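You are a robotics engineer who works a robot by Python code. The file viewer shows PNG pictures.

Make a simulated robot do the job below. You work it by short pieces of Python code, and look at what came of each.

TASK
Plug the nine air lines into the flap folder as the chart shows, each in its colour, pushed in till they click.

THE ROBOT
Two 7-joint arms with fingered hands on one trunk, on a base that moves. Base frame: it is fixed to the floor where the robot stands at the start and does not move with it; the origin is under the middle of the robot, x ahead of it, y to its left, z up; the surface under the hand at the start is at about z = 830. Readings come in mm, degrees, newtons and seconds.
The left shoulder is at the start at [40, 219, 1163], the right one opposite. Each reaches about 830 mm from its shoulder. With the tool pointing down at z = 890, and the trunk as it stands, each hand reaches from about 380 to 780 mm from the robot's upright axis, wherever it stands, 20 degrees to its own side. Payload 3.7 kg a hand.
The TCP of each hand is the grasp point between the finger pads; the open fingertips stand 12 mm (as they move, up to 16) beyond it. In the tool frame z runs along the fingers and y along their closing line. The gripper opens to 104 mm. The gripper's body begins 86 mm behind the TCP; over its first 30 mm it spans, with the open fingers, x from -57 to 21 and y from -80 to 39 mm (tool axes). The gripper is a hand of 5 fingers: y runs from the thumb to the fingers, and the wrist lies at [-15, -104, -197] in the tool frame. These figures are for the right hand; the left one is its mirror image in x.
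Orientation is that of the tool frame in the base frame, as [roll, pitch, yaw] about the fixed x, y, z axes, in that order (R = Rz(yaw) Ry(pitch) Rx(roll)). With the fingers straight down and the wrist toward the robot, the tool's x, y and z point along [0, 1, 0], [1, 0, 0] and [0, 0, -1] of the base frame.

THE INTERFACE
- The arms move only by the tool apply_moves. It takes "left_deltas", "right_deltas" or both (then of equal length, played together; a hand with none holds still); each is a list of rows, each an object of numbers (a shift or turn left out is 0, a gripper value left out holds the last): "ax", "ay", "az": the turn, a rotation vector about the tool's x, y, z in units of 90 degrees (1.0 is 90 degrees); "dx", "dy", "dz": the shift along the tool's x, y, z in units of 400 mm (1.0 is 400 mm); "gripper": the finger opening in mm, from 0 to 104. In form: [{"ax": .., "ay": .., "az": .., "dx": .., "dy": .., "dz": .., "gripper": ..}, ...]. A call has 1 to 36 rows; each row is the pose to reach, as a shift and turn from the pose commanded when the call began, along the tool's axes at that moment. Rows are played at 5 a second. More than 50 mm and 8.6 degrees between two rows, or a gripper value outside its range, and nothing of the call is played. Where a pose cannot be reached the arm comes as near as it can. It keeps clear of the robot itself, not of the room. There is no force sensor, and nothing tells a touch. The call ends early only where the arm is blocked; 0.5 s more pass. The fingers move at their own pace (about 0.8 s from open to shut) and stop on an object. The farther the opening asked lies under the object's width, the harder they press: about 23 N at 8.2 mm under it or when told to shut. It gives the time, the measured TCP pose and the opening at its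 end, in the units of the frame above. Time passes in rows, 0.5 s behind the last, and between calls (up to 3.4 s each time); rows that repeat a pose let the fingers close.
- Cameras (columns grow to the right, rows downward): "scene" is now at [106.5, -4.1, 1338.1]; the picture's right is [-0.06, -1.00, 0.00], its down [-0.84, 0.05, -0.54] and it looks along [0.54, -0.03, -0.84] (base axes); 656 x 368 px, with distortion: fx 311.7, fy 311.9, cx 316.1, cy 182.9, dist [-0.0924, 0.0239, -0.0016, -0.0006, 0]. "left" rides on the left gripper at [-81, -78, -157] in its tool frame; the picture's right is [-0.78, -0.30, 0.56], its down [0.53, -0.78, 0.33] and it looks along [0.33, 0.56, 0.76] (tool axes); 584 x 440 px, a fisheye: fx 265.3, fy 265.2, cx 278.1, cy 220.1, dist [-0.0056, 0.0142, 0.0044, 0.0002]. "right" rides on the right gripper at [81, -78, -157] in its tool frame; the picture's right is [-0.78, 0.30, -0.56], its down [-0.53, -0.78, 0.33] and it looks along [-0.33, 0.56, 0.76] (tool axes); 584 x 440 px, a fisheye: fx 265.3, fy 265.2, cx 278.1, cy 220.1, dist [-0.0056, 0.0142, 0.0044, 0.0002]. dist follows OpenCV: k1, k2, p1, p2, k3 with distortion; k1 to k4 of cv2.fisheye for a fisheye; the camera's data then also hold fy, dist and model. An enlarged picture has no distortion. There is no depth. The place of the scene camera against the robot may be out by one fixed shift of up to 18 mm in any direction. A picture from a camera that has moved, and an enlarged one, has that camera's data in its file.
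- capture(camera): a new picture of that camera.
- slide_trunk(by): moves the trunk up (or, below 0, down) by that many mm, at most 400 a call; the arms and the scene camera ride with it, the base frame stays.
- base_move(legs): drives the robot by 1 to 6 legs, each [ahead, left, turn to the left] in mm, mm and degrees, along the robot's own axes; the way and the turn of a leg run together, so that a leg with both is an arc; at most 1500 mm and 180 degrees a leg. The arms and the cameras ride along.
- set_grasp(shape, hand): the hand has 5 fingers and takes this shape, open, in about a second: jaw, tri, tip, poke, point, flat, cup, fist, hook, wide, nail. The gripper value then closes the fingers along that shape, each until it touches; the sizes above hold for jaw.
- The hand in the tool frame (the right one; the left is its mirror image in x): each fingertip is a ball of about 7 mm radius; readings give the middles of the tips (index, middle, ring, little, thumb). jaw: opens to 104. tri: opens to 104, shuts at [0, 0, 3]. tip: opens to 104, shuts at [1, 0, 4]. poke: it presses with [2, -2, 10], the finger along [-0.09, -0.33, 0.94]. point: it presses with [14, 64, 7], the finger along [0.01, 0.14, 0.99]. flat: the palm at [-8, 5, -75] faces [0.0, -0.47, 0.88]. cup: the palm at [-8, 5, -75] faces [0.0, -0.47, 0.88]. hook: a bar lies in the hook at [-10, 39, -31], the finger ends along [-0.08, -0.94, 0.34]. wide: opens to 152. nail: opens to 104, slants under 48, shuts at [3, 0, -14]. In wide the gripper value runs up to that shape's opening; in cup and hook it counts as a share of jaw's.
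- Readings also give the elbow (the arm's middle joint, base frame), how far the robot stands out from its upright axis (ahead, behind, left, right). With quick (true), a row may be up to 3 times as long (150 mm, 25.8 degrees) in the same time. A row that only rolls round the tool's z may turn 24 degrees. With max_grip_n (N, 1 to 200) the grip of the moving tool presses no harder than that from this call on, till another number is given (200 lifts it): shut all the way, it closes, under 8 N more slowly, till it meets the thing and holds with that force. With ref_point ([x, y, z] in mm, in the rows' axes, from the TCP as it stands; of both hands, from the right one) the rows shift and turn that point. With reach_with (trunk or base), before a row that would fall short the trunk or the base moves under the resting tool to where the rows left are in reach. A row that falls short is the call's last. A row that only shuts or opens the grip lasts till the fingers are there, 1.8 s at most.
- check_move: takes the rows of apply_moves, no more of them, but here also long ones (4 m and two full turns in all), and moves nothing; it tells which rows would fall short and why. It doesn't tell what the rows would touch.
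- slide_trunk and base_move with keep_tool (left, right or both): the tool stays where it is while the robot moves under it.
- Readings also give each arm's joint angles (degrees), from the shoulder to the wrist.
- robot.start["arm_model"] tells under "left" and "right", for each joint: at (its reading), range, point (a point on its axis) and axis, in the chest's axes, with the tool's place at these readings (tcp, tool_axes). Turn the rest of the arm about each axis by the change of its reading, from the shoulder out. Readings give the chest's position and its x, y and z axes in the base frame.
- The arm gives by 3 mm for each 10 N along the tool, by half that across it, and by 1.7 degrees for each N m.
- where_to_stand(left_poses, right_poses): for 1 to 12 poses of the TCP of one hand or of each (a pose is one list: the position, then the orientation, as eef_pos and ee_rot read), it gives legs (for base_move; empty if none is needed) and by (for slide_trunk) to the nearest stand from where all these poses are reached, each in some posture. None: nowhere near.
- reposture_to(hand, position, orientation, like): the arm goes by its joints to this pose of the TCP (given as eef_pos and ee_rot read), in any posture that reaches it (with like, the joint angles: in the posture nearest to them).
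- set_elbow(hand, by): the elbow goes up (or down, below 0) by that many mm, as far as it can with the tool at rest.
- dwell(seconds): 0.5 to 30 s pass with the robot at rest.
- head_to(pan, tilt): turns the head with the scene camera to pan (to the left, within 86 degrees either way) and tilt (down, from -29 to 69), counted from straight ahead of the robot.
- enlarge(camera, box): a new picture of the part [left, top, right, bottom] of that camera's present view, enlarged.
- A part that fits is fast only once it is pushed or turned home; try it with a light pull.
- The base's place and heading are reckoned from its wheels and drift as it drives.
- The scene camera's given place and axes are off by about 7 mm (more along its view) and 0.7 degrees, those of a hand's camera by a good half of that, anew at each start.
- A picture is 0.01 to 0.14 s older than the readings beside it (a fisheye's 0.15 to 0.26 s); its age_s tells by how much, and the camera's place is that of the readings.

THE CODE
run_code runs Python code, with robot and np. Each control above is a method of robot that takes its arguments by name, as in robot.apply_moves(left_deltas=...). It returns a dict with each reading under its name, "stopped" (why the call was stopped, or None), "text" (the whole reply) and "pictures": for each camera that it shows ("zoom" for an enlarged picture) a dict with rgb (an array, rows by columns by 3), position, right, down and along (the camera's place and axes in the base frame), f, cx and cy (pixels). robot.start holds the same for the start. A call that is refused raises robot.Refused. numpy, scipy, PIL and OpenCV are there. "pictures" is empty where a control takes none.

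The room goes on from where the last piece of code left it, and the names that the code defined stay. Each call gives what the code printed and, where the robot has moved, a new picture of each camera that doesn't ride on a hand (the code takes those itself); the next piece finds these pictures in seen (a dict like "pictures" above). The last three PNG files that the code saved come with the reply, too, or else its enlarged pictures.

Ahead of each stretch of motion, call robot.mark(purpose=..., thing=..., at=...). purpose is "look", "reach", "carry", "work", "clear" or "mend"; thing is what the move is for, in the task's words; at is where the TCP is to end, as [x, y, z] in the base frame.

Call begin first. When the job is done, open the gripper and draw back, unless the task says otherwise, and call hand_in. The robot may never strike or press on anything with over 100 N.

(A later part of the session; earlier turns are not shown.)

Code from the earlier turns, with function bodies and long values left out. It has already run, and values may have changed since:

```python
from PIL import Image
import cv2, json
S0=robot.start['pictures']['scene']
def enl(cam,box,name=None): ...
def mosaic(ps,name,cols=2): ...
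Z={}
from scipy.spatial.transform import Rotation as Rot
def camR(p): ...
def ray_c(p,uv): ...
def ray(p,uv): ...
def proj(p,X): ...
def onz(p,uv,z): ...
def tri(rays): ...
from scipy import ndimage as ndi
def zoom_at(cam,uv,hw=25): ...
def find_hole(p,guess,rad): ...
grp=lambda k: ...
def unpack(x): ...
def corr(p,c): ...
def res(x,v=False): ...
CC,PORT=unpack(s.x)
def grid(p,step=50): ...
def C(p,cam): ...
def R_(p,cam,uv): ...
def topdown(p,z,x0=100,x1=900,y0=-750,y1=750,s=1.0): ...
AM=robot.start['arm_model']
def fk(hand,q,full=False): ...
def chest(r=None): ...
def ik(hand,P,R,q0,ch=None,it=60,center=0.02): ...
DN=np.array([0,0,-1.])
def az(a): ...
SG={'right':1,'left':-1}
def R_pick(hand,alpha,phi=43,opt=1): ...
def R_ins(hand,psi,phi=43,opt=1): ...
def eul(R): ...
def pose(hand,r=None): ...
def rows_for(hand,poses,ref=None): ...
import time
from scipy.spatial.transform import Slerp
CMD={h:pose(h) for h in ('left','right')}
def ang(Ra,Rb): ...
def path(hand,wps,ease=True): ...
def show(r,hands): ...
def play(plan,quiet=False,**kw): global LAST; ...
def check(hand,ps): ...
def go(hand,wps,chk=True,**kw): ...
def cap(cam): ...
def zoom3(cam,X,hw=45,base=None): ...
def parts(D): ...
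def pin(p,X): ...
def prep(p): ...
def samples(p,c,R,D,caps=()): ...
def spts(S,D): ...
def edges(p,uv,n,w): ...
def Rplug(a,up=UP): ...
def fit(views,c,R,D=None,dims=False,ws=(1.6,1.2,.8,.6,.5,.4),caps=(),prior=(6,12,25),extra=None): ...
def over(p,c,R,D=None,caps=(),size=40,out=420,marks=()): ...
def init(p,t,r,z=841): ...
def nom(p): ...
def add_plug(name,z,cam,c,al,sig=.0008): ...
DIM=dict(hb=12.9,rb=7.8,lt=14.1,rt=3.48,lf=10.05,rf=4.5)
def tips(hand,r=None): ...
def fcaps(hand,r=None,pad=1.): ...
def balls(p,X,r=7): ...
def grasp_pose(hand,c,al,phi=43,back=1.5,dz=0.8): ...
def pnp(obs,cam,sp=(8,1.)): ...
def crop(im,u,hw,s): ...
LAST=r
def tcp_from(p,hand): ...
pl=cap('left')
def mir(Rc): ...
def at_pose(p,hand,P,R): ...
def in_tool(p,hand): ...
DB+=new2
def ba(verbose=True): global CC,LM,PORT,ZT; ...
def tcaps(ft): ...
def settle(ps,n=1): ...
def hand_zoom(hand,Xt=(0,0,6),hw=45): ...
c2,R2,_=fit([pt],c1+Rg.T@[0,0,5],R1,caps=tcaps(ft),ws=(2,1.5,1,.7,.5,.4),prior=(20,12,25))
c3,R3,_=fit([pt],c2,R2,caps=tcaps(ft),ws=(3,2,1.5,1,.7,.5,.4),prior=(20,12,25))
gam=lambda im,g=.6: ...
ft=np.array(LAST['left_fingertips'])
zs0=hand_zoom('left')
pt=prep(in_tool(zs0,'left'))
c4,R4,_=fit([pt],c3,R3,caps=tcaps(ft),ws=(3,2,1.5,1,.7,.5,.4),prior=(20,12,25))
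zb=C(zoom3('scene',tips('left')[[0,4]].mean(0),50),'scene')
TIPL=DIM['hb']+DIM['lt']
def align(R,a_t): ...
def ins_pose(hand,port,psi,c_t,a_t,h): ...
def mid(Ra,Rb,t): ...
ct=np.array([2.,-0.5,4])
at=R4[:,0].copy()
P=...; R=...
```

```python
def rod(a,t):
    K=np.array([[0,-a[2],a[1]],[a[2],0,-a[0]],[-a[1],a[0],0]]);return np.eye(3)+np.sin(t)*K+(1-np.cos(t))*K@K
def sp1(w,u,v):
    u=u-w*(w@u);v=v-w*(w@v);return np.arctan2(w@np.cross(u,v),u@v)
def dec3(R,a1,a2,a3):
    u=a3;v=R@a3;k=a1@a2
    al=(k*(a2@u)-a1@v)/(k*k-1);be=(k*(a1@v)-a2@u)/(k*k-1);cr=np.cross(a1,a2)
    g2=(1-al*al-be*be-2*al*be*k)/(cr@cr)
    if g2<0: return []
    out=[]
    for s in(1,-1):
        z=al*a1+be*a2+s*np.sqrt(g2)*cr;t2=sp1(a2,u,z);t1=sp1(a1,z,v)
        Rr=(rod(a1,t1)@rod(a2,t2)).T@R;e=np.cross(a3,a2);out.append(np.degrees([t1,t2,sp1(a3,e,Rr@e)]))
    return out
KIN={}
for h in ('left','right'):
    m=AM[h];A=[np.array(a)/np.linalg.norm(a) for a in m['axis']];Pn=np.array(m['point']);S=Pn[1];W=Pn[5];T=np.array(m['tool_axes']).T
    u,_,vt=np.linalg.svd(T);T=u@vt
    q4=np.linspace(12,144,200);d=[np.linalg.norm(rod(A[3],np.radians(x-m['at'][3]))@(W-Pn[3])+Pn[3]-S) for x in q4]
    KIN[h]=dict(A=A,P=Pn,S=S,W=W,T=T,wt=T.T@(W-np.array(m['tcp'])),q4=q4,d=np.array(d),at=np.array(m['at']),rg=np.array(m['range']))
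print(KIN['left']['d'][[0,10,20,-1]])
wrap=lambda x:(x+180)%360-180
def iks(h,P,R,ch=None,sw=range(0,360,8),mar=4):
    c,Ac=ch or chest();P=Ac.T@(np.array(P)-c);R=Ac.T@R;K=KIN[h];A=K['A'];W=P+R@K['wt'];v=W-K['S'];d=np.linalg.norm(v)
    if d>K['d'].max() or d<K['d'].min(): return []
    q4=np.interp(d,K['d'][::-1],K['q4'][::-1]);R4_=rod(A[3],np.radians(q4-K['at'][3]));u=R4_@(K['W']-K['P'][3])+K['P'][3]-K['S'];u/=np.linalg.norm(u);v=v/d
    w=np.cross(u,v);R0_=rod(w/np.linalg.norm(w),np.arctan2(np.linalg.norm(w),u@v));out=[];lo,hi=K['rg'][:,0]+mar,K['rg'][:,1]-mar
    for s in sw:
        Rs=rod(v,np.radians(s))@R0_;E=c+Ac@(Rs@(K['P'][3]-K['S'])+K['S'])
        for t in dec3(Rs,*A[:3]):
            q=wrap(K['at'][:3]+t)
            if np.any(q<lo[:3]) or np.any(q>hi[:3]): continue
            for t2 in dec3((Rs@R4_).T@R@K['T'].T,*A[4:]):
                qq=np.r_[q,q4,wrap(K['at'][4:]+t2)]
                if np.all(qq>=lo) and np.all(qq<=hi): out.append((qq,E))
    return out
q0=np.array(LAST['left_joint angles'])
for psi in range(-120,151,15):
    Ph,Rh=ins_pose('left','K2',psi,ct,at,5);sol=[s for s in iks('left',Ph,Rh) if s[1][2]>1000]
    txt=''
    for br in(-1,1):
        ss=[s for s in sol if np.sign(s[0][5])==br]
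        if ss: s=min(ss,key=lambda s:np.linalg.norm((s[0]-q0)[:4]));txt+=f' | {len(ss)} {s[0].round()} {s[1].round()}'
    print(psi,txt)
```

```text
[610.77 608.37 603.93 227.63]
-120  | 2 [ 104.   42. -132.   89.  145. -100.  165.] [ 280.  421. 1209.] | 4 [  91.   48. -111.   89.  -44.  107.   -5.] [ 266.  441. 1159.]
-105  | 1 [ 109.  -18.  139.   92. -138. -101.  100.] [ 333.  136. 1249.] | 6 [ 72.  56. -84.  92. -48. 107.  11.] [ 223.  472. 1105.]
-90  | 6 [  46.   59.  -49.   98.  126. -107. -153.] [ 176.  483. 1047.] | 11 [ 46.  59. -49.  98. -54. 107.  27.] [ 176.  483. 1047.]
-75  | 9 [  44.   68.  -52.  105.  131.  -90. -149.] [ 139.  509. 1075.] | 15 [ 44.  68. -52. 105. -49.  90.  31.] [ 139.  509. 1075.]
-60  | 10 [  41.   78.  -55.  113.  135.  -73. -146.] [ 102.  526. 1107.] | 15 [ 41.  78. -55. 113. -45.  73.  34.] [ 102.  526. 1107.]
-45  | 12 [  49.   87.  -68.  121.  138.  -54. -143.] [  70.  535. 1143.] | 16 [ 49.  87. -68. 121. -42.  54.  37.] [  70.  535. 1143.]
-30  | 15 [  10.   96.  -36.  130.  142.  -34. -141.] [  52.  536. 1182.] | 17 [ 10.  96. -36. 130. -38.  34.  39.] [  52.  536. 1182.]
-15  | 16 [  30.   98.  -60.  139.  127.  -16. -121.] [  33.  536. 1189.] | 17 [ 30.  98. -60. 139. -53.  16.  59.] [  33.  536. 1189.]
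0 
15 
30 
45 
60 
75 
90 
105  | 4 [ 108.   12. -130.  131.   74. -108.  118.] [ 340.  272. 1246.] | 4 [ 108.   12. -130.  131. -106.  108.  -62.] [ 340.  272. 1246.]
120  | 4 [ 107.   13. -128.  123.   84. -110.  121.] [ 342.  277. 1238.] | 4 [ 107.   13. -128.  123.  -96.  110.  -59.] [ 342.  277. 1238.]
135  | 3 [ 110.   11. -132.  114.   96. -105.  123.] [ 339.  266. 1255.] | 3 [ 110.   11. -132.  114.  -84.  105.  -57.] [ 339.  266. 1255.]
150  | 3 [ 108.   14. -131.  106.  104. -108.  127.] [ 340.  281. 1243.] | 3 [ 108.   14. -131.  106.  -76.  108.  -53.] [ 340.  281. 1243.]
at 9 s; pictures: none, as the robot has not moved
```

```python
def fkw(h,q,ch=None):
    c,A=ch or chest();p,r=fk(h,q);u,_,vt=np.linalg.svd(A@r);return c+A@p,u@vt
def jpath(h,q0,q1,Pa,Ra,Pb,Rb,lift=0,n=40):
    """waypoints along a joint-space line, pinned to the exact end poses"""
    pa,ra=fkw(h,q0);pb,rb=fkw(h,q1);ea=Rot.from_matrix(Ra@ra.T).as_rotvec();eb=Rot.from_matrix(Rb@rb.T).as_rotvec();out=[]
    for t in np.linspace(0,1,n+1)[1:]:
        p,r=fkw(h,np.array(q0)*(1-t)+np.array(q1)*t)
        out.append((p+(Pa-pa)*(1-t)+(Pb-pb)*t+[0,0,lift*np.sin(np.pi*t)],Rot.from_rotvec(ea*(1-t)+eb*t).as_matrix()@r,None))
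    return out
psi=-60;Ph,Rh=ins_pose('left','K2',psi,ct,at,15)
sol=[s for s in iks('left',Ph+[0,0,30],Rh,sw=range(0,360,3)) if s[0][5]>0];q1=min(sol,key=lambda s:np.linalg.norm((s[0]-q0)[:4]))[0];print(q1)
wps=jpath('left',q0,q1,*CMD['left'],Ph+[0,0,30],Rh)+[(Ph,Rh,0,14)]
ps=settle(path('left',wps))
for p_ in ps[::2]: print(p_[0].round(),(p_[1]@at).round(2))
print(len(ps),check('left',ps))
```

```text
[ 43.09  79.18 -49.6  114.68 -43.07  76.3   39.22]
[549. 386. 904.] [ 0.78 -0.62 -0.02]
[559. 356. 931.] [ 0.63 -0.78 -0.02]
[561. 327. 954.] [ 0.46 -0.89 -0.06]
[556. 298. 974.] [ 0.28 -0.95 -0.14]
[545. 270. 990.] [ 0.12 -0.96 -0.25]
[ 528.  246. 1001.] [-0.02 -0.93 -0.38]
[ 507.  224. 1007.] [-0.13 -0.85 -0.51]
[ 482.  207. 1008.] [-0.2  -0.74 -0.65]
[ 455.  195. 1005.] [-0.23 -0.6  -0.77]
[427. 189. 997.] [-0.22 -0.45 -0.86]
[397. 189. 987.] [-0.18 -0.31 -0.93]
[367. 197. 974.] [-0.12 -0.17 -0.98]
[338. 211. 961.] [-0.04 -0.04 -1.  ]
[325. 220. 939.] [ 0. -0. -1.]
[325. 220. 925.] [-0. -0. -1.]
29 left hand would fall short: row 24 (row 24: joint 4 at its end (1 is at the shoulder); short by 13.0 mm and 252.0 degrees; another posture of the arm reaches the last pose; with reach_with the robot looks for a place from which the rows are in reach)
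left
at 9 s; pictures: scene
```

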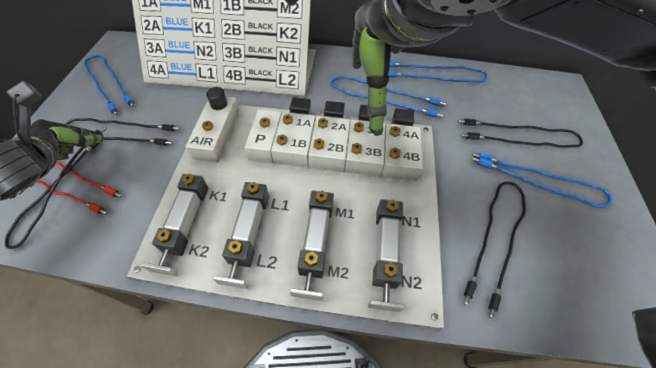

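```python
def repost(h,P,R,q):
    global LAST
    r=robot.reposture_to(hand=h,position=[float(x) for x in P],orientation=[float(x) for x in eul(R)],like=[float(x) for x in q]);LAST=r;CMD[h]=(np.array(P,float),R);show(r,[h]);return r
r=repost('left',Ph+[0,0,30],Rh,q1);print(r['text'][:300])
ft=np.array(LAST['left_fingertips']);print(ft[[0,4]])
pl=cap('left');Image.fromarray(pl['rgb']).resize((1168,880),Image.LANCZOS).save('a.png')
mosaic([gam(zoom3('scene',PORT['K2']+[0,0,50],50)['rgb']),gam(enl('scene',[0,100,300,330])['rgb']),gam(hand_zoom('left',(-10,0,15),45)['rgb'])],'b.png')
```

```text
Traceback (most recent call last):
  File "code34", line 5, in <module>
    r=repost('left',Ph+[0,0,30],Rh,q1);print(r['text'][:300])
  File "code34", line 4, in repost
    r=robot.reposture_to(hand=h,position=[float(x) for x in P],orientation=[float(x) for x in eul(R)],like=[float(x) for x in q]);LAST=r;CMD[h]=(np.array(P,float),R);show(r,[h]);return r
Refused: it found no way there; nothing moved
at 9 s; pictures: scene
```

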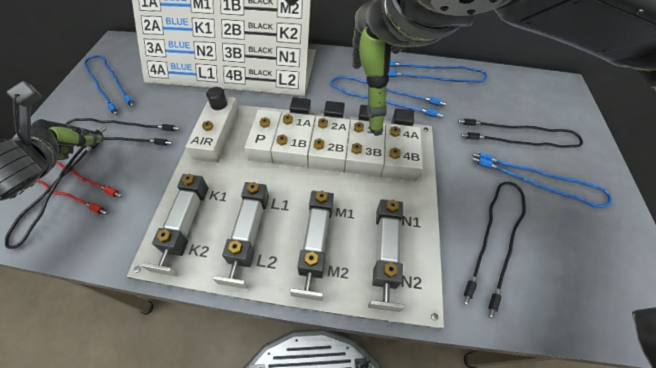

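```python
for psi in (-75,-60,-45,-35,-25):
    Ph,Rh=ins_pose('left','K2',psi,ct,at,15)
    for sw in (0,1):
        sol=[s for s in iks('left',Ph+[0,0,30],Rh,sw=range(0,360,3)) if s[0][5]>0];q1=min(sol,key=lambda s:np.linalg.norm((s[0]-q0)[:4]) if sw==0 else abs(s[1][2]-1090))[0]
        wps=jpath('left',q0,q1,*CMD['left'],Ph+[0,0,30],Rh)+[(Ph,Rh,0,14)]
        ps=settle(path('left',wps))
        print(psi,q1.round(),len(ps),check('left',ps)[:230])
```

```text
-75 [ 46.  69. -47. 107. -47.  94.  36.] 31 left hand would fall short: row 24 (row 24: joint 4 at its end (1 is at the shoulder); short by 12.0 mm and 251.0 degrees; another posture of the arm reaches the last pose; with reach_with the robot looks for a place from which th
-75 [ 51.  70. -53. 107. -45.  92.  35.] 31 left hand would fall short: row 24 (row 24: joint 4 at its end (1 is at the shoulder); short by 12.0 mm and 250.0 degrees; another posture of the arm reaches the last pose; with reach_with the robot looks for a place from which th
-60 [ 43.  79. -50. 115. -43.  76.  39.] 29 left hand would fall short: row 24 (row 24: joint 4 at its end (1 is at the shoulder); short by 13.0 mm and 252.0 degrees; another posture of the arm reaches the last pose; with reach_with the robot looks for a place from which th
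-60 [ 29.  75. -32. 115. -47.  80.  43.] 29 left hand would fall short: row 24 (row 24: joint 4 at its end (1 is at the shoulder); short by 13.0 mm and 253.0 degrees; another posture of the arm reaches the last pose; with reach_with the robot looks for a place from which th
-45 [  7.  87. -18. 123. -42.  60.  45.] 28 left hand would fall short: row 24 (row 24: joint 4 at its end (1 is at the shoulder); short by 13.0 mm and 263.0 degrees; another posture of the arm reaches the last pose; with reach_with the robot looks for a place from which th
-45 [ -4.  77.  -0. 123. -51.  68.  53.] 28 left hand would fall short: row 24 (row 24: joint 4 at its end (1 is at the shoulder); short by 13.0 mm and 264.0 degrees; another posture of the arm reaches the last pose; with reach_with the robot looks for a place from which th
-35 [ 25.  95. -41. 129. -38.  45.  44.] 27 left hand would fall short: row 24 (row 24: joint 4 at its end (1 is at the shoulder); short by 12.0 mm and 273.0 degrees; another posture of the arm reaches the last pose; with reach_with the robot looks for a place from which th
-35 [-24.  76.  19. 129. -56.  59.  61.] 27 left hand would fall short: row 24 (row 24: joint 4 at its end (1 is at the shoulder); short by 12.0 mm and 272.0 degrees; another posture of the arm reaches the last pose; with reach_with the robot looks for a place from which th
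-25 [ 32. 100. -52. 135. -40.  32.  50.] 26 every row is in reach
left 
-25 [-38.  74.  31. 135. -64.  51.  72.] 26 every row is in reach
left
at 9 s; pictures: scene
```

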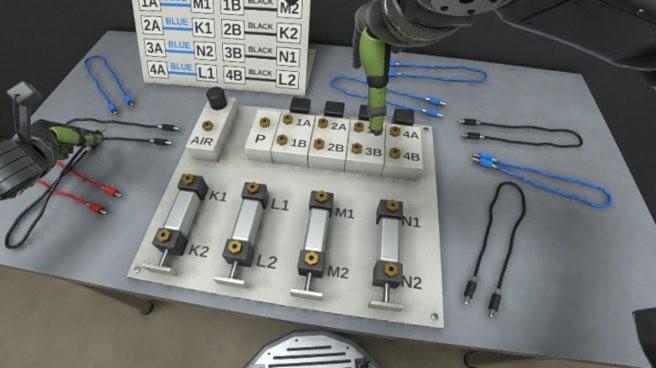

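```python
def rows_for(hand,poses,ref=None):
    P0_,R0_=ref or pose(hand);out=[];prev=np.zeros(3)
    for P,R,g in poses:
        d=R0_.T@(np.array(P)-P0_)/400;w=Rot.from_matrix(R0_.T@R).as_rotvec();n=np.linalg.norm(w)
        if n>1e-6:
            w2=w*(1-2*np.pi/n)
            if np.linalg.norm(w2-prev)<np.linalg.norm(w-prev): w=w2
        prev=w;w=w/(np.pi/2)
        o=dict(dx=d[0],dy=d[1],dz=d[2],ax=w[0],ay=w[1],az=w[2])
        if g is not None:o['gripper']=g
        out.append({k:float(v) for k,v in o.items()})
    return out
psi=-28;Ph,Rh=ins_pose('left','K2',psi,ct,at,15)
sol=[s for s in iks('left',Ph+[0,0,30],Rh,sw=range(0,360,3)) if s[0][5]>0];q1=min(sol,key=lambda s:np.linalg.norm((s[0]-q0)[:4]))[0];print(q1)
wps=jpath('left',q0,q1,*CMD['left'],Ph+[0,0,30],Rh)+[(Ph,Rh,0,14)]
ps=settle(path('left',wps));t=check('left',ps);print(t,[int(p_[0][2]) for p_ in ps])
if 'every row' in t:
    r=play({'left':ps})
    ft=np.array(LAST['left_fingertips']);print(ft[[0,4]])
    pl=cap('left');Image.fromarray(pl['rgb']).resize((1168,880),Image.LANCZOS).save('a.png')
    mosaic([gam(zoom3('scene',PORT['K2']+[0,0,30],50)['rgb']),gam(enl('scene',[0,100,300,330])['rgb']),gam(hand_zoom('left',(-12,0,18),45)['rgb'])],'b.png')
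```

```text
[ 27.8   98.86 -46.58 133.47 -37.91  35.54  47.04]
every row is in reach
left  [902, 914, 925, 935, 944, 952, 959, 965, 970, 974, 977, 979, 981, 981, 981, 979, 977, 975, 971, 968, 963, 959, 953, 939, 925, 925]
left t 16.0 pos [323.4 218.4 929.3] err [-0.49  0.17  4.11] rot err 0.37 gap 8.6 q [ 106.   96. -126.  132.  -51.   39.   53.] elbow [27.3, 534.1, 1149.1] chest z 1165.3
[[ -2.8   9.5   3.8]
 [  0.1 -12.7   2.8]]
at 17 s; pictures: scene, a.png, b.png
```

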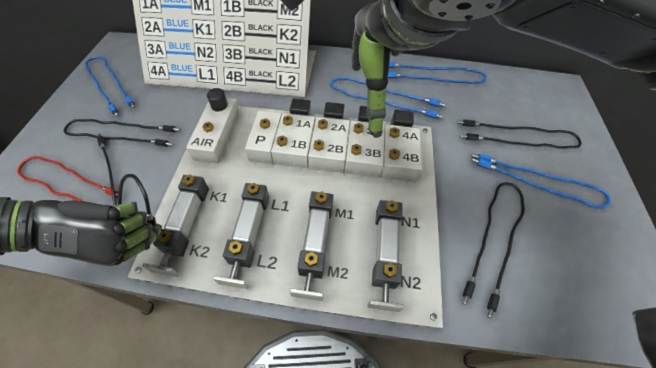

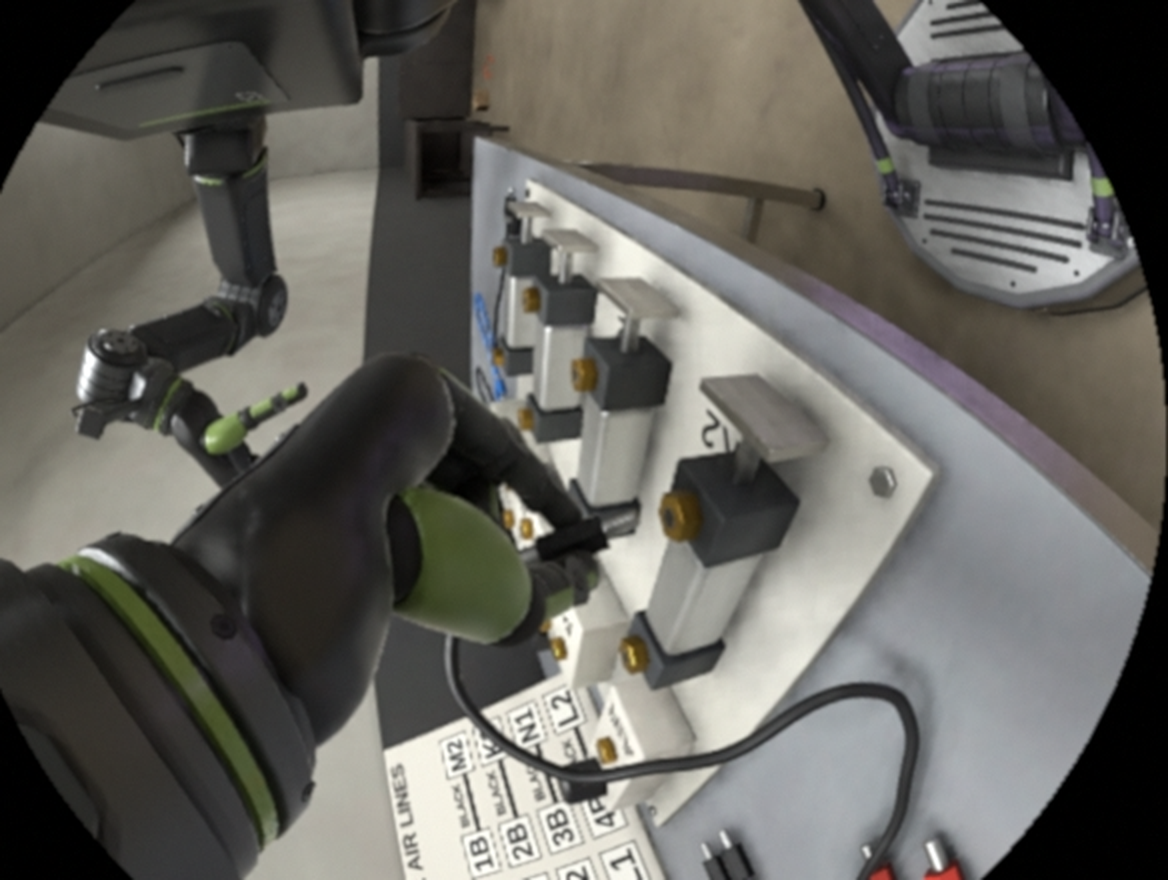

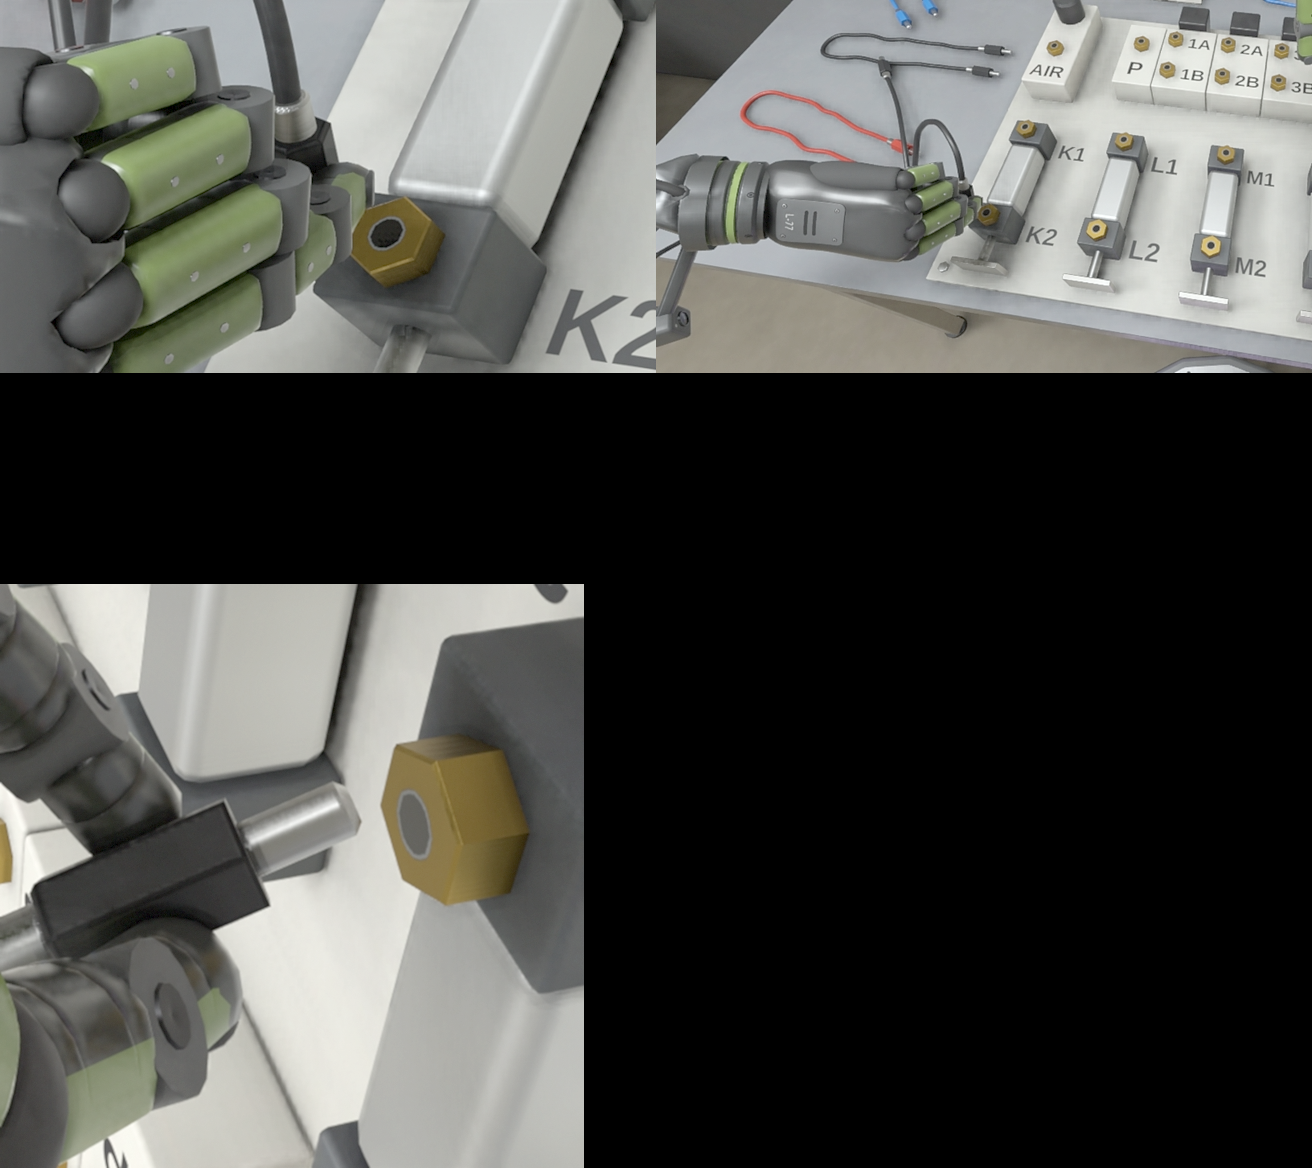

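```python
def find_port(p,X,rad=4.6):
    """centre of the ring in a pinhole picture; p must be prepared"""
    g=pin(p,np.array([X],float))[0];im=p['sm'];ppm=p['f']/((X-p['position'])@p['R'][:,2])
    t=np.linspace(0,2*np.pi,40,endpoint=False);ring=lambda r:pin(p,X+r*np.c_[np.cos(t),np.sin(t),0*t])-g
    br=np.clip(((im[...,0]-im[...,2])/(im[...,0]+15)-0.1)/0.18,0,1)
    o=np.vstack([ring(rad+1.0),ring(rad+2.2)]);i=np.vstack([ring(rad-0.9),ring(rad*.4)]);best=g;
    for span,st in((9*ppm,max(1,ppm*.5)),(ppm*.8,.5)):
        ds=np.arange(-span,span+.01,st);G=best+np.stack(np.meshgrid(ds,ds),-1).reshape(-1,2)
        f=lambda k:ndi.map_coordinates(br,[(G[:,None,1]+k[None,:,1]),(G[:,None,0]+k[None,:,0])],order=1,mode='constant').mean(1)
        sc=f(o)-f(i);best=G[sc.argmax()];q=sc.max()
        o=np.vstack([ring(rad+.35),ring(rad+1)]);i=np.vstack([ring(rad-.35),ring(rad-1)])
    w=np.clip(sc-(q-.03),0,None);best=(G*w[:,None]).sum(0)/w.sum()
    return best,q
def shift_to(p,X,uv):
    d=ray(p,uv);q=dict(p);v=X-p['position'];q['position']=p['position']+(v-d*(v@d));return q
def observe(hand,port,ct,at,roll_t=None,scene=True,others=(),ws=(3,2,1.5,1,.7,.5,.4),name='a.png',anchor=None):
    P,R=pose(hand);ft=np.array(LAST[hand+'_fingertips']);X=PORTS(port)
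    zt=hand_zoom(hand,R.T@((X+P+R@ct)/2-P),48);ph=prep(C(at_pose(zt,hand,P,R),hand))
    uv,q=find_port(ph,X);ph2=shift_to(ph,X,uv);sh=ph2['position']-ph['position'];P=P+sh
    print('hand view: port score %.2f'%q,'hand shift',sh)
    V=[ph2];raw=[zt]
    for cam in (['scene'] if scene else [])+list(others):
        z=zoom3(cam,X+[0,0,25],50 if cam=='scene' else 45);p=prep(C(z,cam));k=PORTS(anchor or port);uv,q=find_port(p,k)
        if q>.55: p2=shift_to(p,k,uv);print(cam,'port score %.2f'%q,'shift',p2['position']-p['position'])
        else: p2=p;print(cam,'port not found %.2f'%q)
        V.append(p2);raw.append(z)
    caps=[(P+R@a,P+R@b,r_) for a,b,r_ in tcaps(ft)]
    return dict(V=V,P=P,R=R,caps=caps,X=X,ft=ft,raw=raw)
PORTS=lambda k:PORT[k]
o=observe('left','K2',ct,at)
mosaic([over(v,o['X']+[0,0,40],Rplug(DN,az(0)),marks=[o['X']],out=584) for v in o['V']]+[grid(v) for v in o['V']],'a.png')
```

```text
hand view: port score 0.77 hand shift [ 0.83  4.53 -6.53]
scene port score 0.97 shift [0.26 0.03 0.13]
at 21 s; pictures: a.png
```

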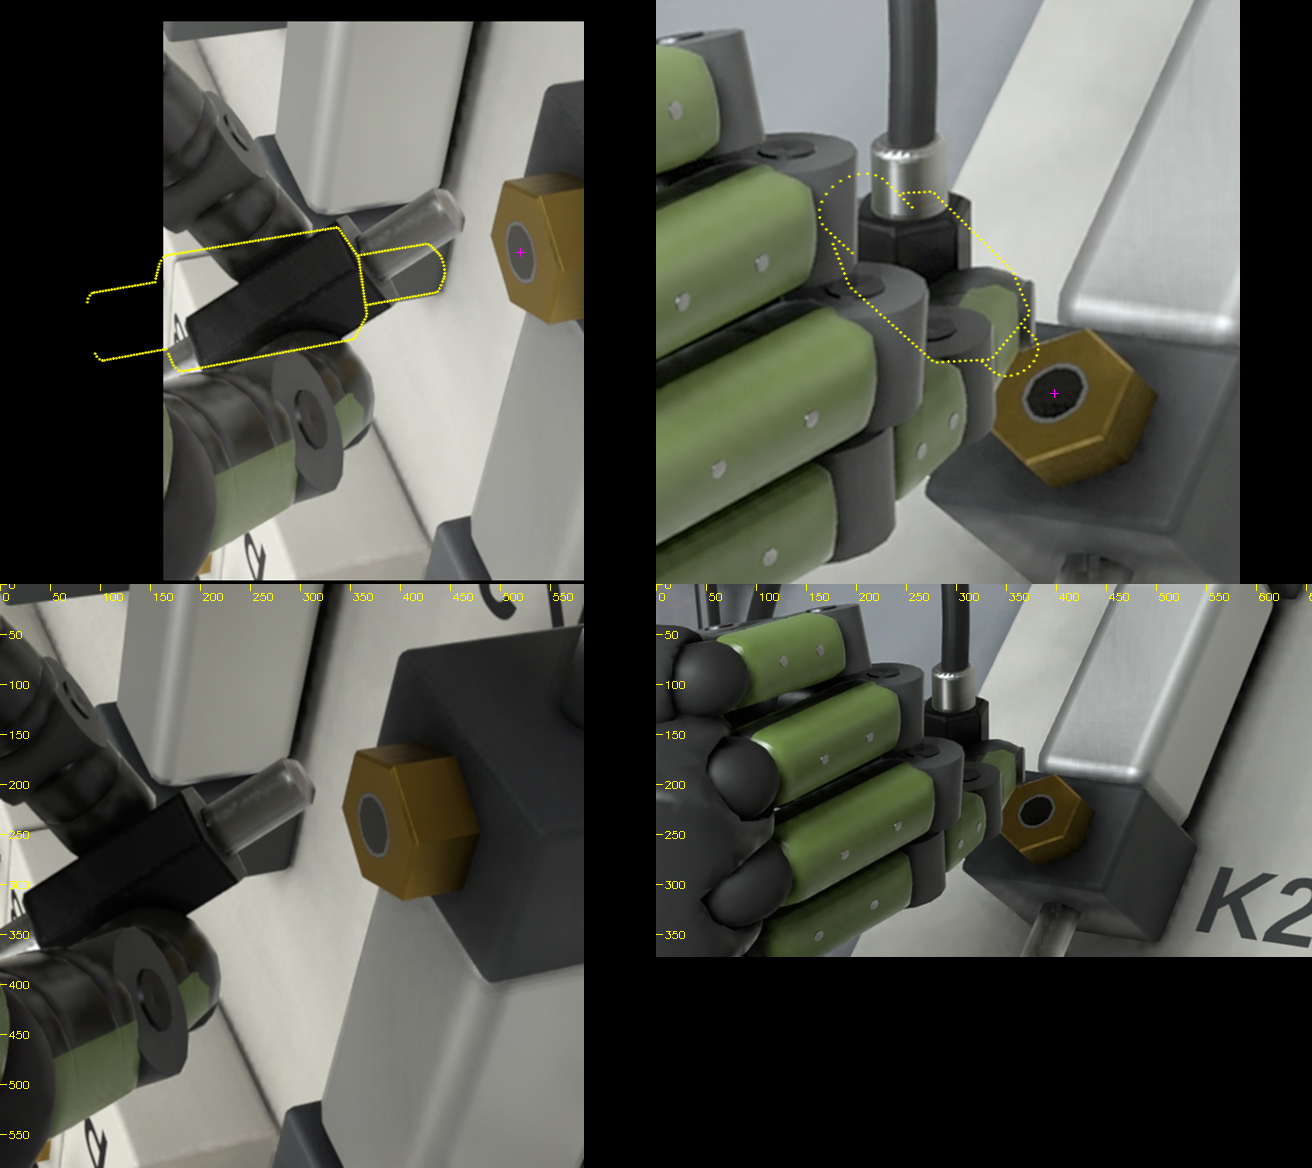

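```python
def two_pts(p,tip,rear,X0):
    pass
o=observe('left','K2',ct,at);V=o['V']
def multi_fit(o,c0,a0,spread=(0,12,24),rolls=(0,30),ws=(3,2,1.5,1,.7,.5,.4),views=None):
    best=None;V=views or o['V'];R0_=Rplug(a0,o['R'][:,1])
    cands=[]
    for s in spread:
        for k in range(1 if s==0 else 8):
            ax=R0_@[0,np.cos(k*np.pi/4),np.sin(k*np.pi/4)];cands.append(rod(ax,np.radians(s))@R0_)
    sc=[]
    for Rc in cands:
        c,R,_=fit(V,c0,Rc,caps=o['caps'],ws=(2.5,1.5));sc.append((sum(a for a,b in fit.cost),c,R))
    sc.sort(key=lambda s:-s[0])
    for _,c,R in sc[:3]:
        for ro in rolls:
            c2,R2,_=fit(V,c,R@rod(np.array([1.,0,0]),np.radians(ro)),caps=o['caps'],ws=ws[2:]);s=sum(a for a,b in fit.cost)
            if best is None or s>best[0]: best=(s,c2,R2,fit.cost)
    return best[1],best[2],best[3]
t0=time.time()
c,R,cost=multi_fit(o,o['P']+o['R']@ct,DN,spread=(25,));print(time.time()-t0)
def report(o,c,R,cost=None,name='a.png'):
    tip=c+R[:,0]*TIPL;print('tip-port',tip-o['X'],'axis',R[:,0],'tilt %.1f'%np.degrees(np.arccos(-R[2,0])),'| in tool c',o['R'].T@(c-o['P']),'a',o['R'].T@R[:,0],cost)
    mosaic([over(v,c,R,caps=o['caps'],marks=[o['X']],out=560) for v in o['V']],name,len(o['V']))
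report(o,c,R,cost)
```

```text
hand view: port score 0.77 hand shift [ 0.84  4.53 -6.52]
scene port score 0.97 shift [0.25 0.05 0.14]
11.086466550827026
tip-port [-5.27 -4.55 13.15] axis [-0.22 -0.35 -0.91] tilt 24.2 | in tool c [ 0.84 -0.8   5.39] a [-0.68  0.37  0.64] [(91, 169), (20, 115)]
at 25 s; pictures: a.png
```

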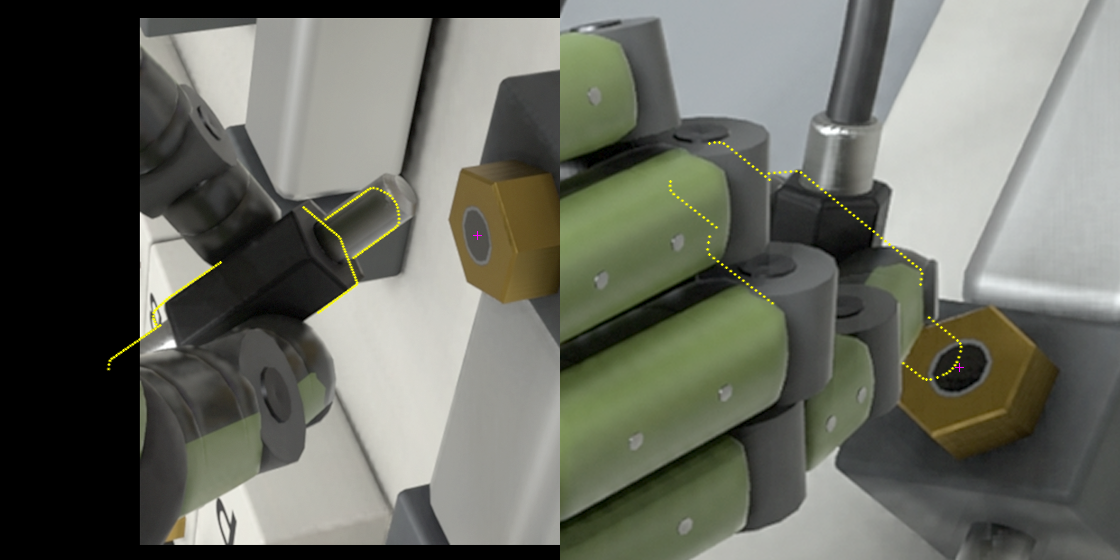

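```python
t0=time.time()
o=observe('left','K2',ct,at);print('obs s',time.time()-t0)
pl=cap('left')
def a_of(hand,phi,ft=None):
    a=np.array([SG[hand]*np.cos(np.radians(phi)),0,np.sin(np.radians(phi))])
    if ft is not None:
        y=ft[0]-ft[4];y/=np.linalg.norm(y);a=a-y*(a@y);a/=np.linalg.norm(a)
    return a
ft=o['ft'];m=ft[[0,4]].mean(0);res_=[]
for phi in range(-20,50,5):
    a=a_of('left',phi,ft);c0=o['P']+o['R']@(m+a*1.5);R0_=Rplug(o['R']@a,o['R'][:,1])
    c,R,_=fit(o['V'],c0,R0_,caps=o['caps'],ws=(2.5,1.5,1),prior=(2,4,25));res_.append((sum(x for x,_ in fit.cost),phi,c,R))
print([(x[0],x[1]) for x in res_])
_,phi,c,R=max(res_,key=lambda x:x[0]);c,R,_=fit(o['V'],c,R,caps=o['caps'],ws=(1,.7,.5,.4));report(o,c,R,fit.cost)
P,Rl=pose('left');tl=[];ZK={}
for k in ['K1','L2','M2','N2','N1','M1','AIR','P','1A','2B','3B']:
    b=C(at_pose(pl,'left',o['P'],Rl),'left');z=zoom_at('left',proj(b,PORT[k]),42);p=prep(C(at_pose(z,'left',o['P'],Rl),'left'));ZK[k]=z
    u=pin(p,PORT[k][None])[0];im=p['rgb'].copy();cv2.drawMarker(im,(int(u[0]),int(u[1])),(255,0,255),0,9,1);t=crop(im,u,65,2);cv2.putText(t,k,(2,14),0,.5,(255,0,255),1);tl.append(t)
mosaic(tl,'b.png',4)
Image.fromarray(pl['rgb']).resize((1168,880),Image.LANCZOS).save('c.png')
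```

```text
hand view: port score 0.76 hand shift [ 0.86  4.54 -6.52]
scene port score 0.97 shift [0.25 0.04 0.13]
obs s 12.183060884475708
[(120, -20), (64, -15), (64, -10), (46, -5), (38, 0), (41, 5), (55, 10), (58, 15), (52, 20), (62, 25), (64, 30), (38, 35), (25, 40), (20, 45)]
tip-port [-23.79  15.29  25.38] axis [-0.82  0.37 -0.43] tilt 64.3 | in tool c [-1.21 -0.22  4.35] a [-0.94  0.04 -0.33] [(120, 192), (35, 84)]
at 33 s; pictures: a.png, b.png, c.png
```

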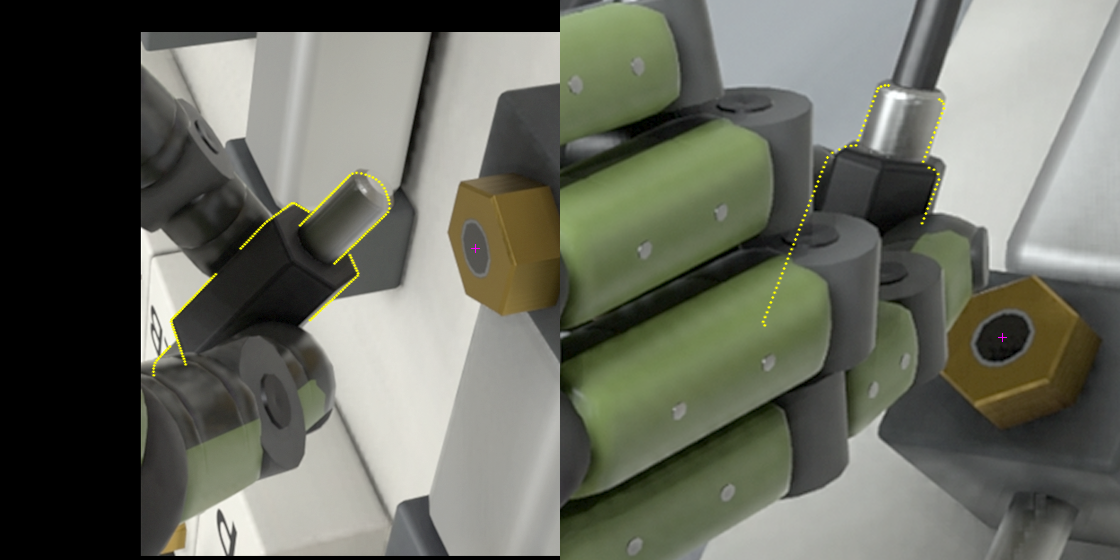

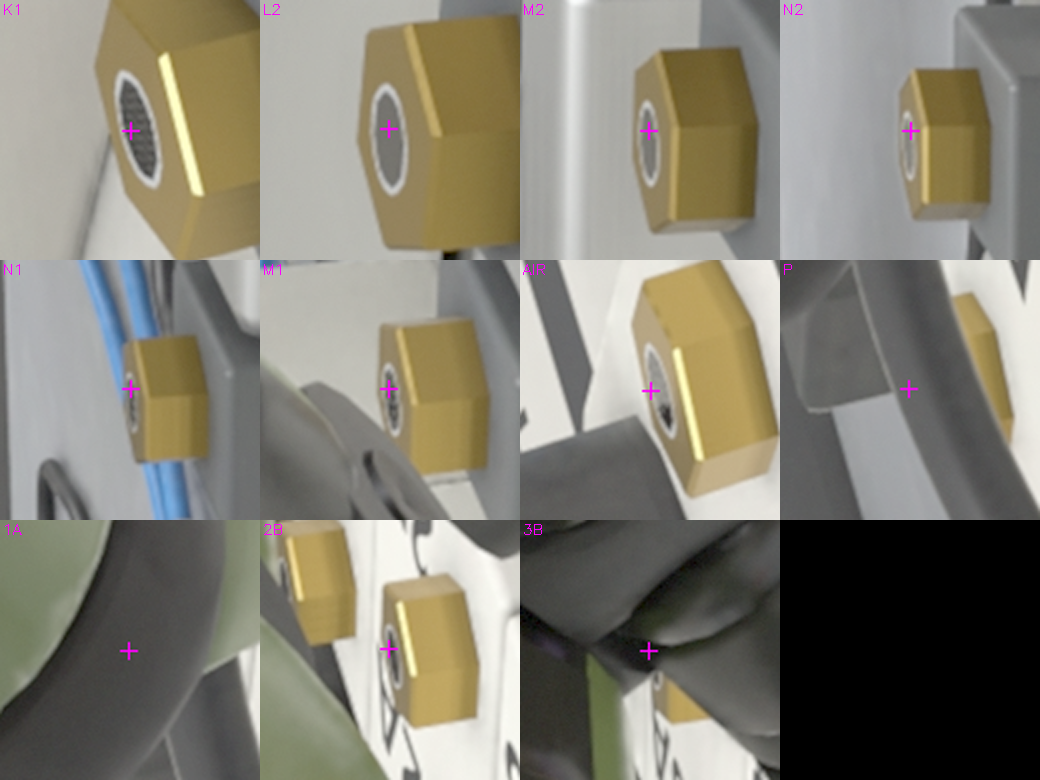

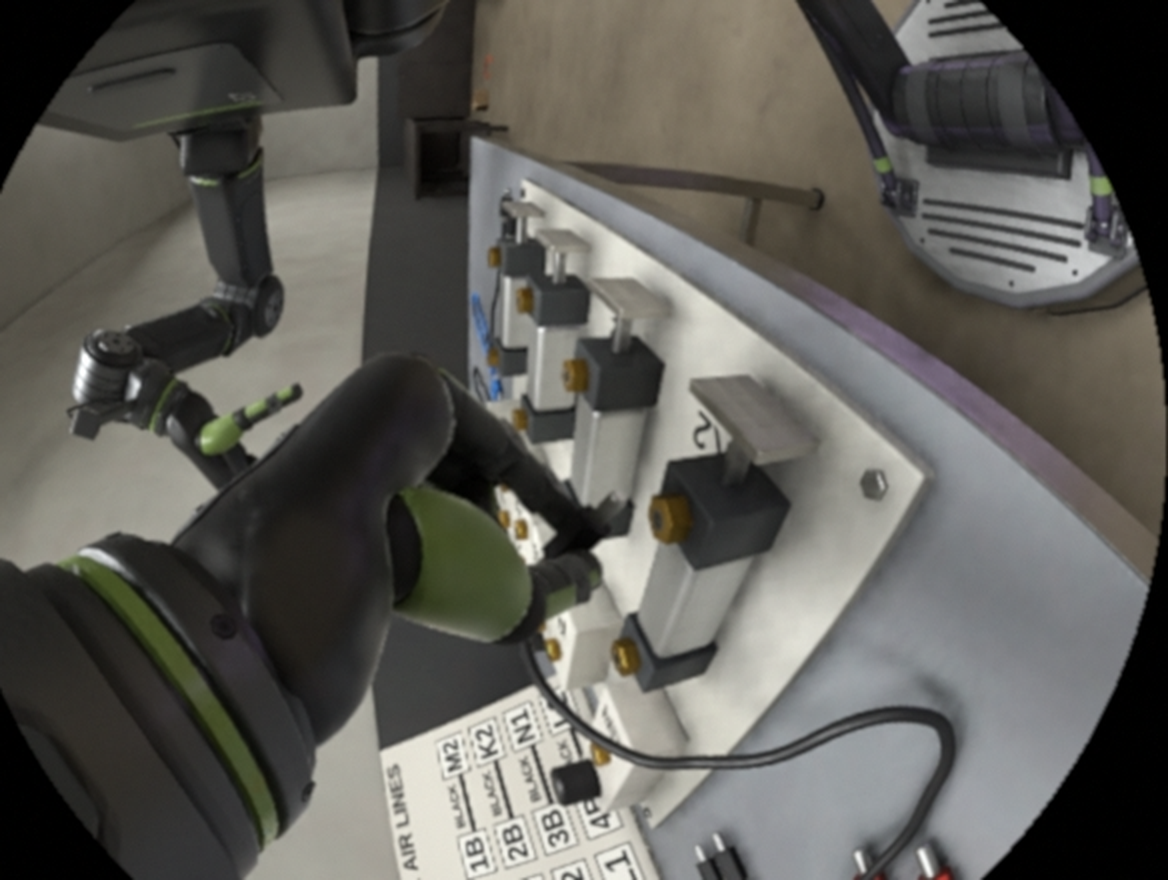

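```python
def quick_obs(hand,P,R):
    zt=hand_zoom(hand,(0,0,5),48);return prep(C(at_pose(zt,hand,P,R),hand))
ph=quick_obs('left',o['P'],o['R']);zs_=zoom_at('scene',proj(C(S0,'scene'),PORT['K2']+[0,0,25]),50);ps_=prep(C(zs_,'scene'))
o['V']=[ph,ps_];res_=[]
for phi in range(-80,-14,5):
    a=a_of('left',phi,ft);c0=o['P']+o['R']@(m+a*1.5);R0_=Rplug(o['R']@a,o['R'][:,1])
    c,R,_=fit(o['V'],c0,R0_,caps=o['caps'],ws=(2.5,1.5,1),prior=(2,4,25));res_.append((sum(x for x,_ in fit.cost),phi,c,R))
print([(x[0],x[1]) for x in res_])
_,phi,c,R=max(res_,key=lambda x:x[0]);c,R,_=fit(o['V'],c,R,caps=o['caps'],ws=(1,.7,.5,.4));report(o,c,R,fit.cost)
for k in ['K1','L2','M2','N2','N1','M1','AIR','2B']:
    p=prep(C(at_pose(ZK[k],'left',o['P'],o['R']),'left'));uv,q=find_port(p,PORT[k]);print(k,uv-pin(p,PORT[k][None])[0],round(q,2))
    if q>.45: DB.append((k,'left',nom(ZK[k]),ray_c(ZK[k],uv)[0],.0007,0))
z=o['raw'][0];p=prep(C(at_pose(z,'left',o['P'],o['R']),'left'));uv,q=find_port(p,PORT['K2']);DB.append(('K2','left',nom(ZK['K1']),ray_c(z,uv)[0],.0005,0))
print(tcp_from(ZK['K1'],'left')[0],CMD['left'][0],pose('left')[0]);ba()
```

```text
[(46, -80), (28, -75), (33, -70), (34, -65), (35, -60), (28, -55), (75, -50), (67, -45), (72, -40), (70, -35), (53, -30), (64, -25), (50, -20), (46, -15)]
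tip-port [-25.39  22.03  37.9 ] axis [-0.83  0.55 -0.02] tilt 88.6 | in tool c [-1.56 -1.05  1.88] a [-0.72 -0.1  -0.69] [(61, 159), (20, 127)]
K1 [ 2.98 -1.23] 0.89
L2 [-0.81  4.49] 0.88
M2 [-0.8   6.24] 0.66
N2 [-1.39  7.23] 0.41
N1 [0.09 5.89] 0.33
M1 [1.   4.48] 0.52
AIR [ 4.6  -0.03] 0.66
2B [1.69 3.27] 0.41
[322.67 217.91 925.68] [323.89 218.23 925.19] [323.4 218.4 929.3]
{'scene': array([ 12.94, -11.31,   9.42,   0.19,   0.01,   0.14]), 'left': array([-1.04, -0.59, -4.35,  0.07, -0.04,  0.34]), 'right': array([ 2.94,  4.2 ,  2.66, -0.22,  0.06, -0.33])}
zport 884.4 zplug 830.2 sd [1.91 1.62 2.48 0.19 0.19 0.21 1.14 0.96 1.43 0.14 0.12 0.13 1.74 1.45 1.76 0.18 0.17 0.2  1.38 1.52]
rms 0.235756588991576 [('4A', 'left', np.float64(0.5)), ('2A', 'right', np.float64(0.5)), ('3B', 'left', np.float64(0.4)), ('2A', 'left', np.float64(0.4))] {0: array([0., 0., 0.])}
[[ 0.06 -0.05  0.05  0.02  0.    0.02]
 [ 0.03 -0.09  0.6   0.02 -0.08 -0.01]
 [ 0.41  0.53  0.38 -0.08  0.02 -0.11]
 [-0.76  0.43  0.36 -0.09 -0.11  0.06]
 [ 0.39 -0.69 -1.24  0.13  0.17  0.03]
 [ 0.07  0.22 -0.23 -0.01  0.02  0.03]
 [ 0.06  0.01 -0.16 -0.01 -0.   -0.  ]]
at 37 s; pictures: a.png
```

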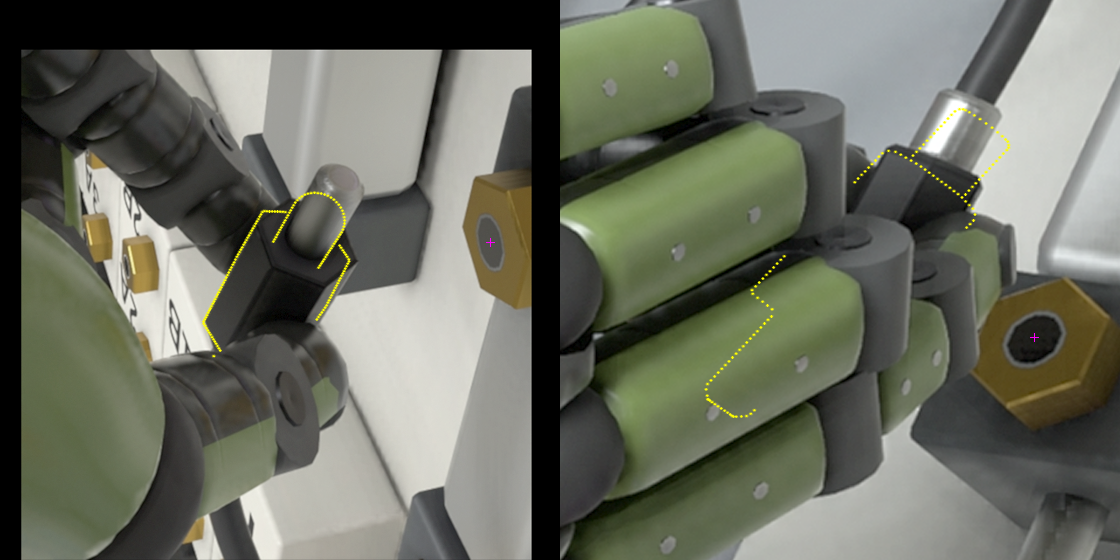

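```python
BX=az(-11.85);BY=az(78.15)
print(PORT['K2'],np.degrees(np.arctan2(*(PORT['K1']-PORT['K2'])[[1,0]])))
for psi in (-50,-60,-70,-80,-90,-100):
    Rr=R_ins('left',psi);P1=PORT['K2']-az(psi)*30+[0,0,-20]
    ps=path('left',[(P1+[0,0,50],Rr,0),(P1,R_ins('left',psi,58),0),(PORT['K2']+[0,0,40],Rr,0),(PORT['K2']+[0,0,10],Rr,0)])
    print(psi,check('left',ps)[:250])
# block outline overlay
def box_lines(c,hx,hy,z0,z1):
    V=[c+BX*sx*hx+BY*sy*hy for sx,sy in((1,1),(1,-1),(-1,-1),(-1,1))];L=[]
    for i in range(4):
        a,b=V[i].copy(),V[(i+1)%4].copy();a[2]=b[2]=z1;L.append((a,b));a0=a.copy();a0[2]=z0;L.append((a,a0))
    return L
def draw(p,L):
    im=gam(p['rgb']).copy()
    for a,b in L:
        u=proj(p,[a,b]);cv2.line(im,tuple(int(x) for x in u[0]),tuple(int(x) for x in u[1]),(255,0,255),1)
    return im
ph=prep(C(at_pose(hand_zoom('left',(-30,0,35),75),'left',*CMD['left']),'left'));uv,q=find_port(ph,PORT['K2']);ph=shift_to(ph,PORT['K2'],uv)
pS=C(Z['p3'],'scene');L=box_lines(PORT['K2']-BY*5,19,19,831,874)
mosaic([draw(ph,L),draw(pS,L+box_lines(PORT['L2']-BY*5,19,19,831,874)),gam(hand_zoom('left',(0,0,5),40)['rgb']),gam(enl('scene',[60,130,280,290])['rgb'])],'a.png')
```

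```text
[326.3  214.74 884.45] -11.870684990742609
-50 every row is in reach
left 
-60 every row is in reach
left 
-70 every row is in reach
left 
-80 every row is in reach
left 
-90 every row is in reach
left 
-100 every row is in reach
left
at 40 s; pictures: scene, a.png
```

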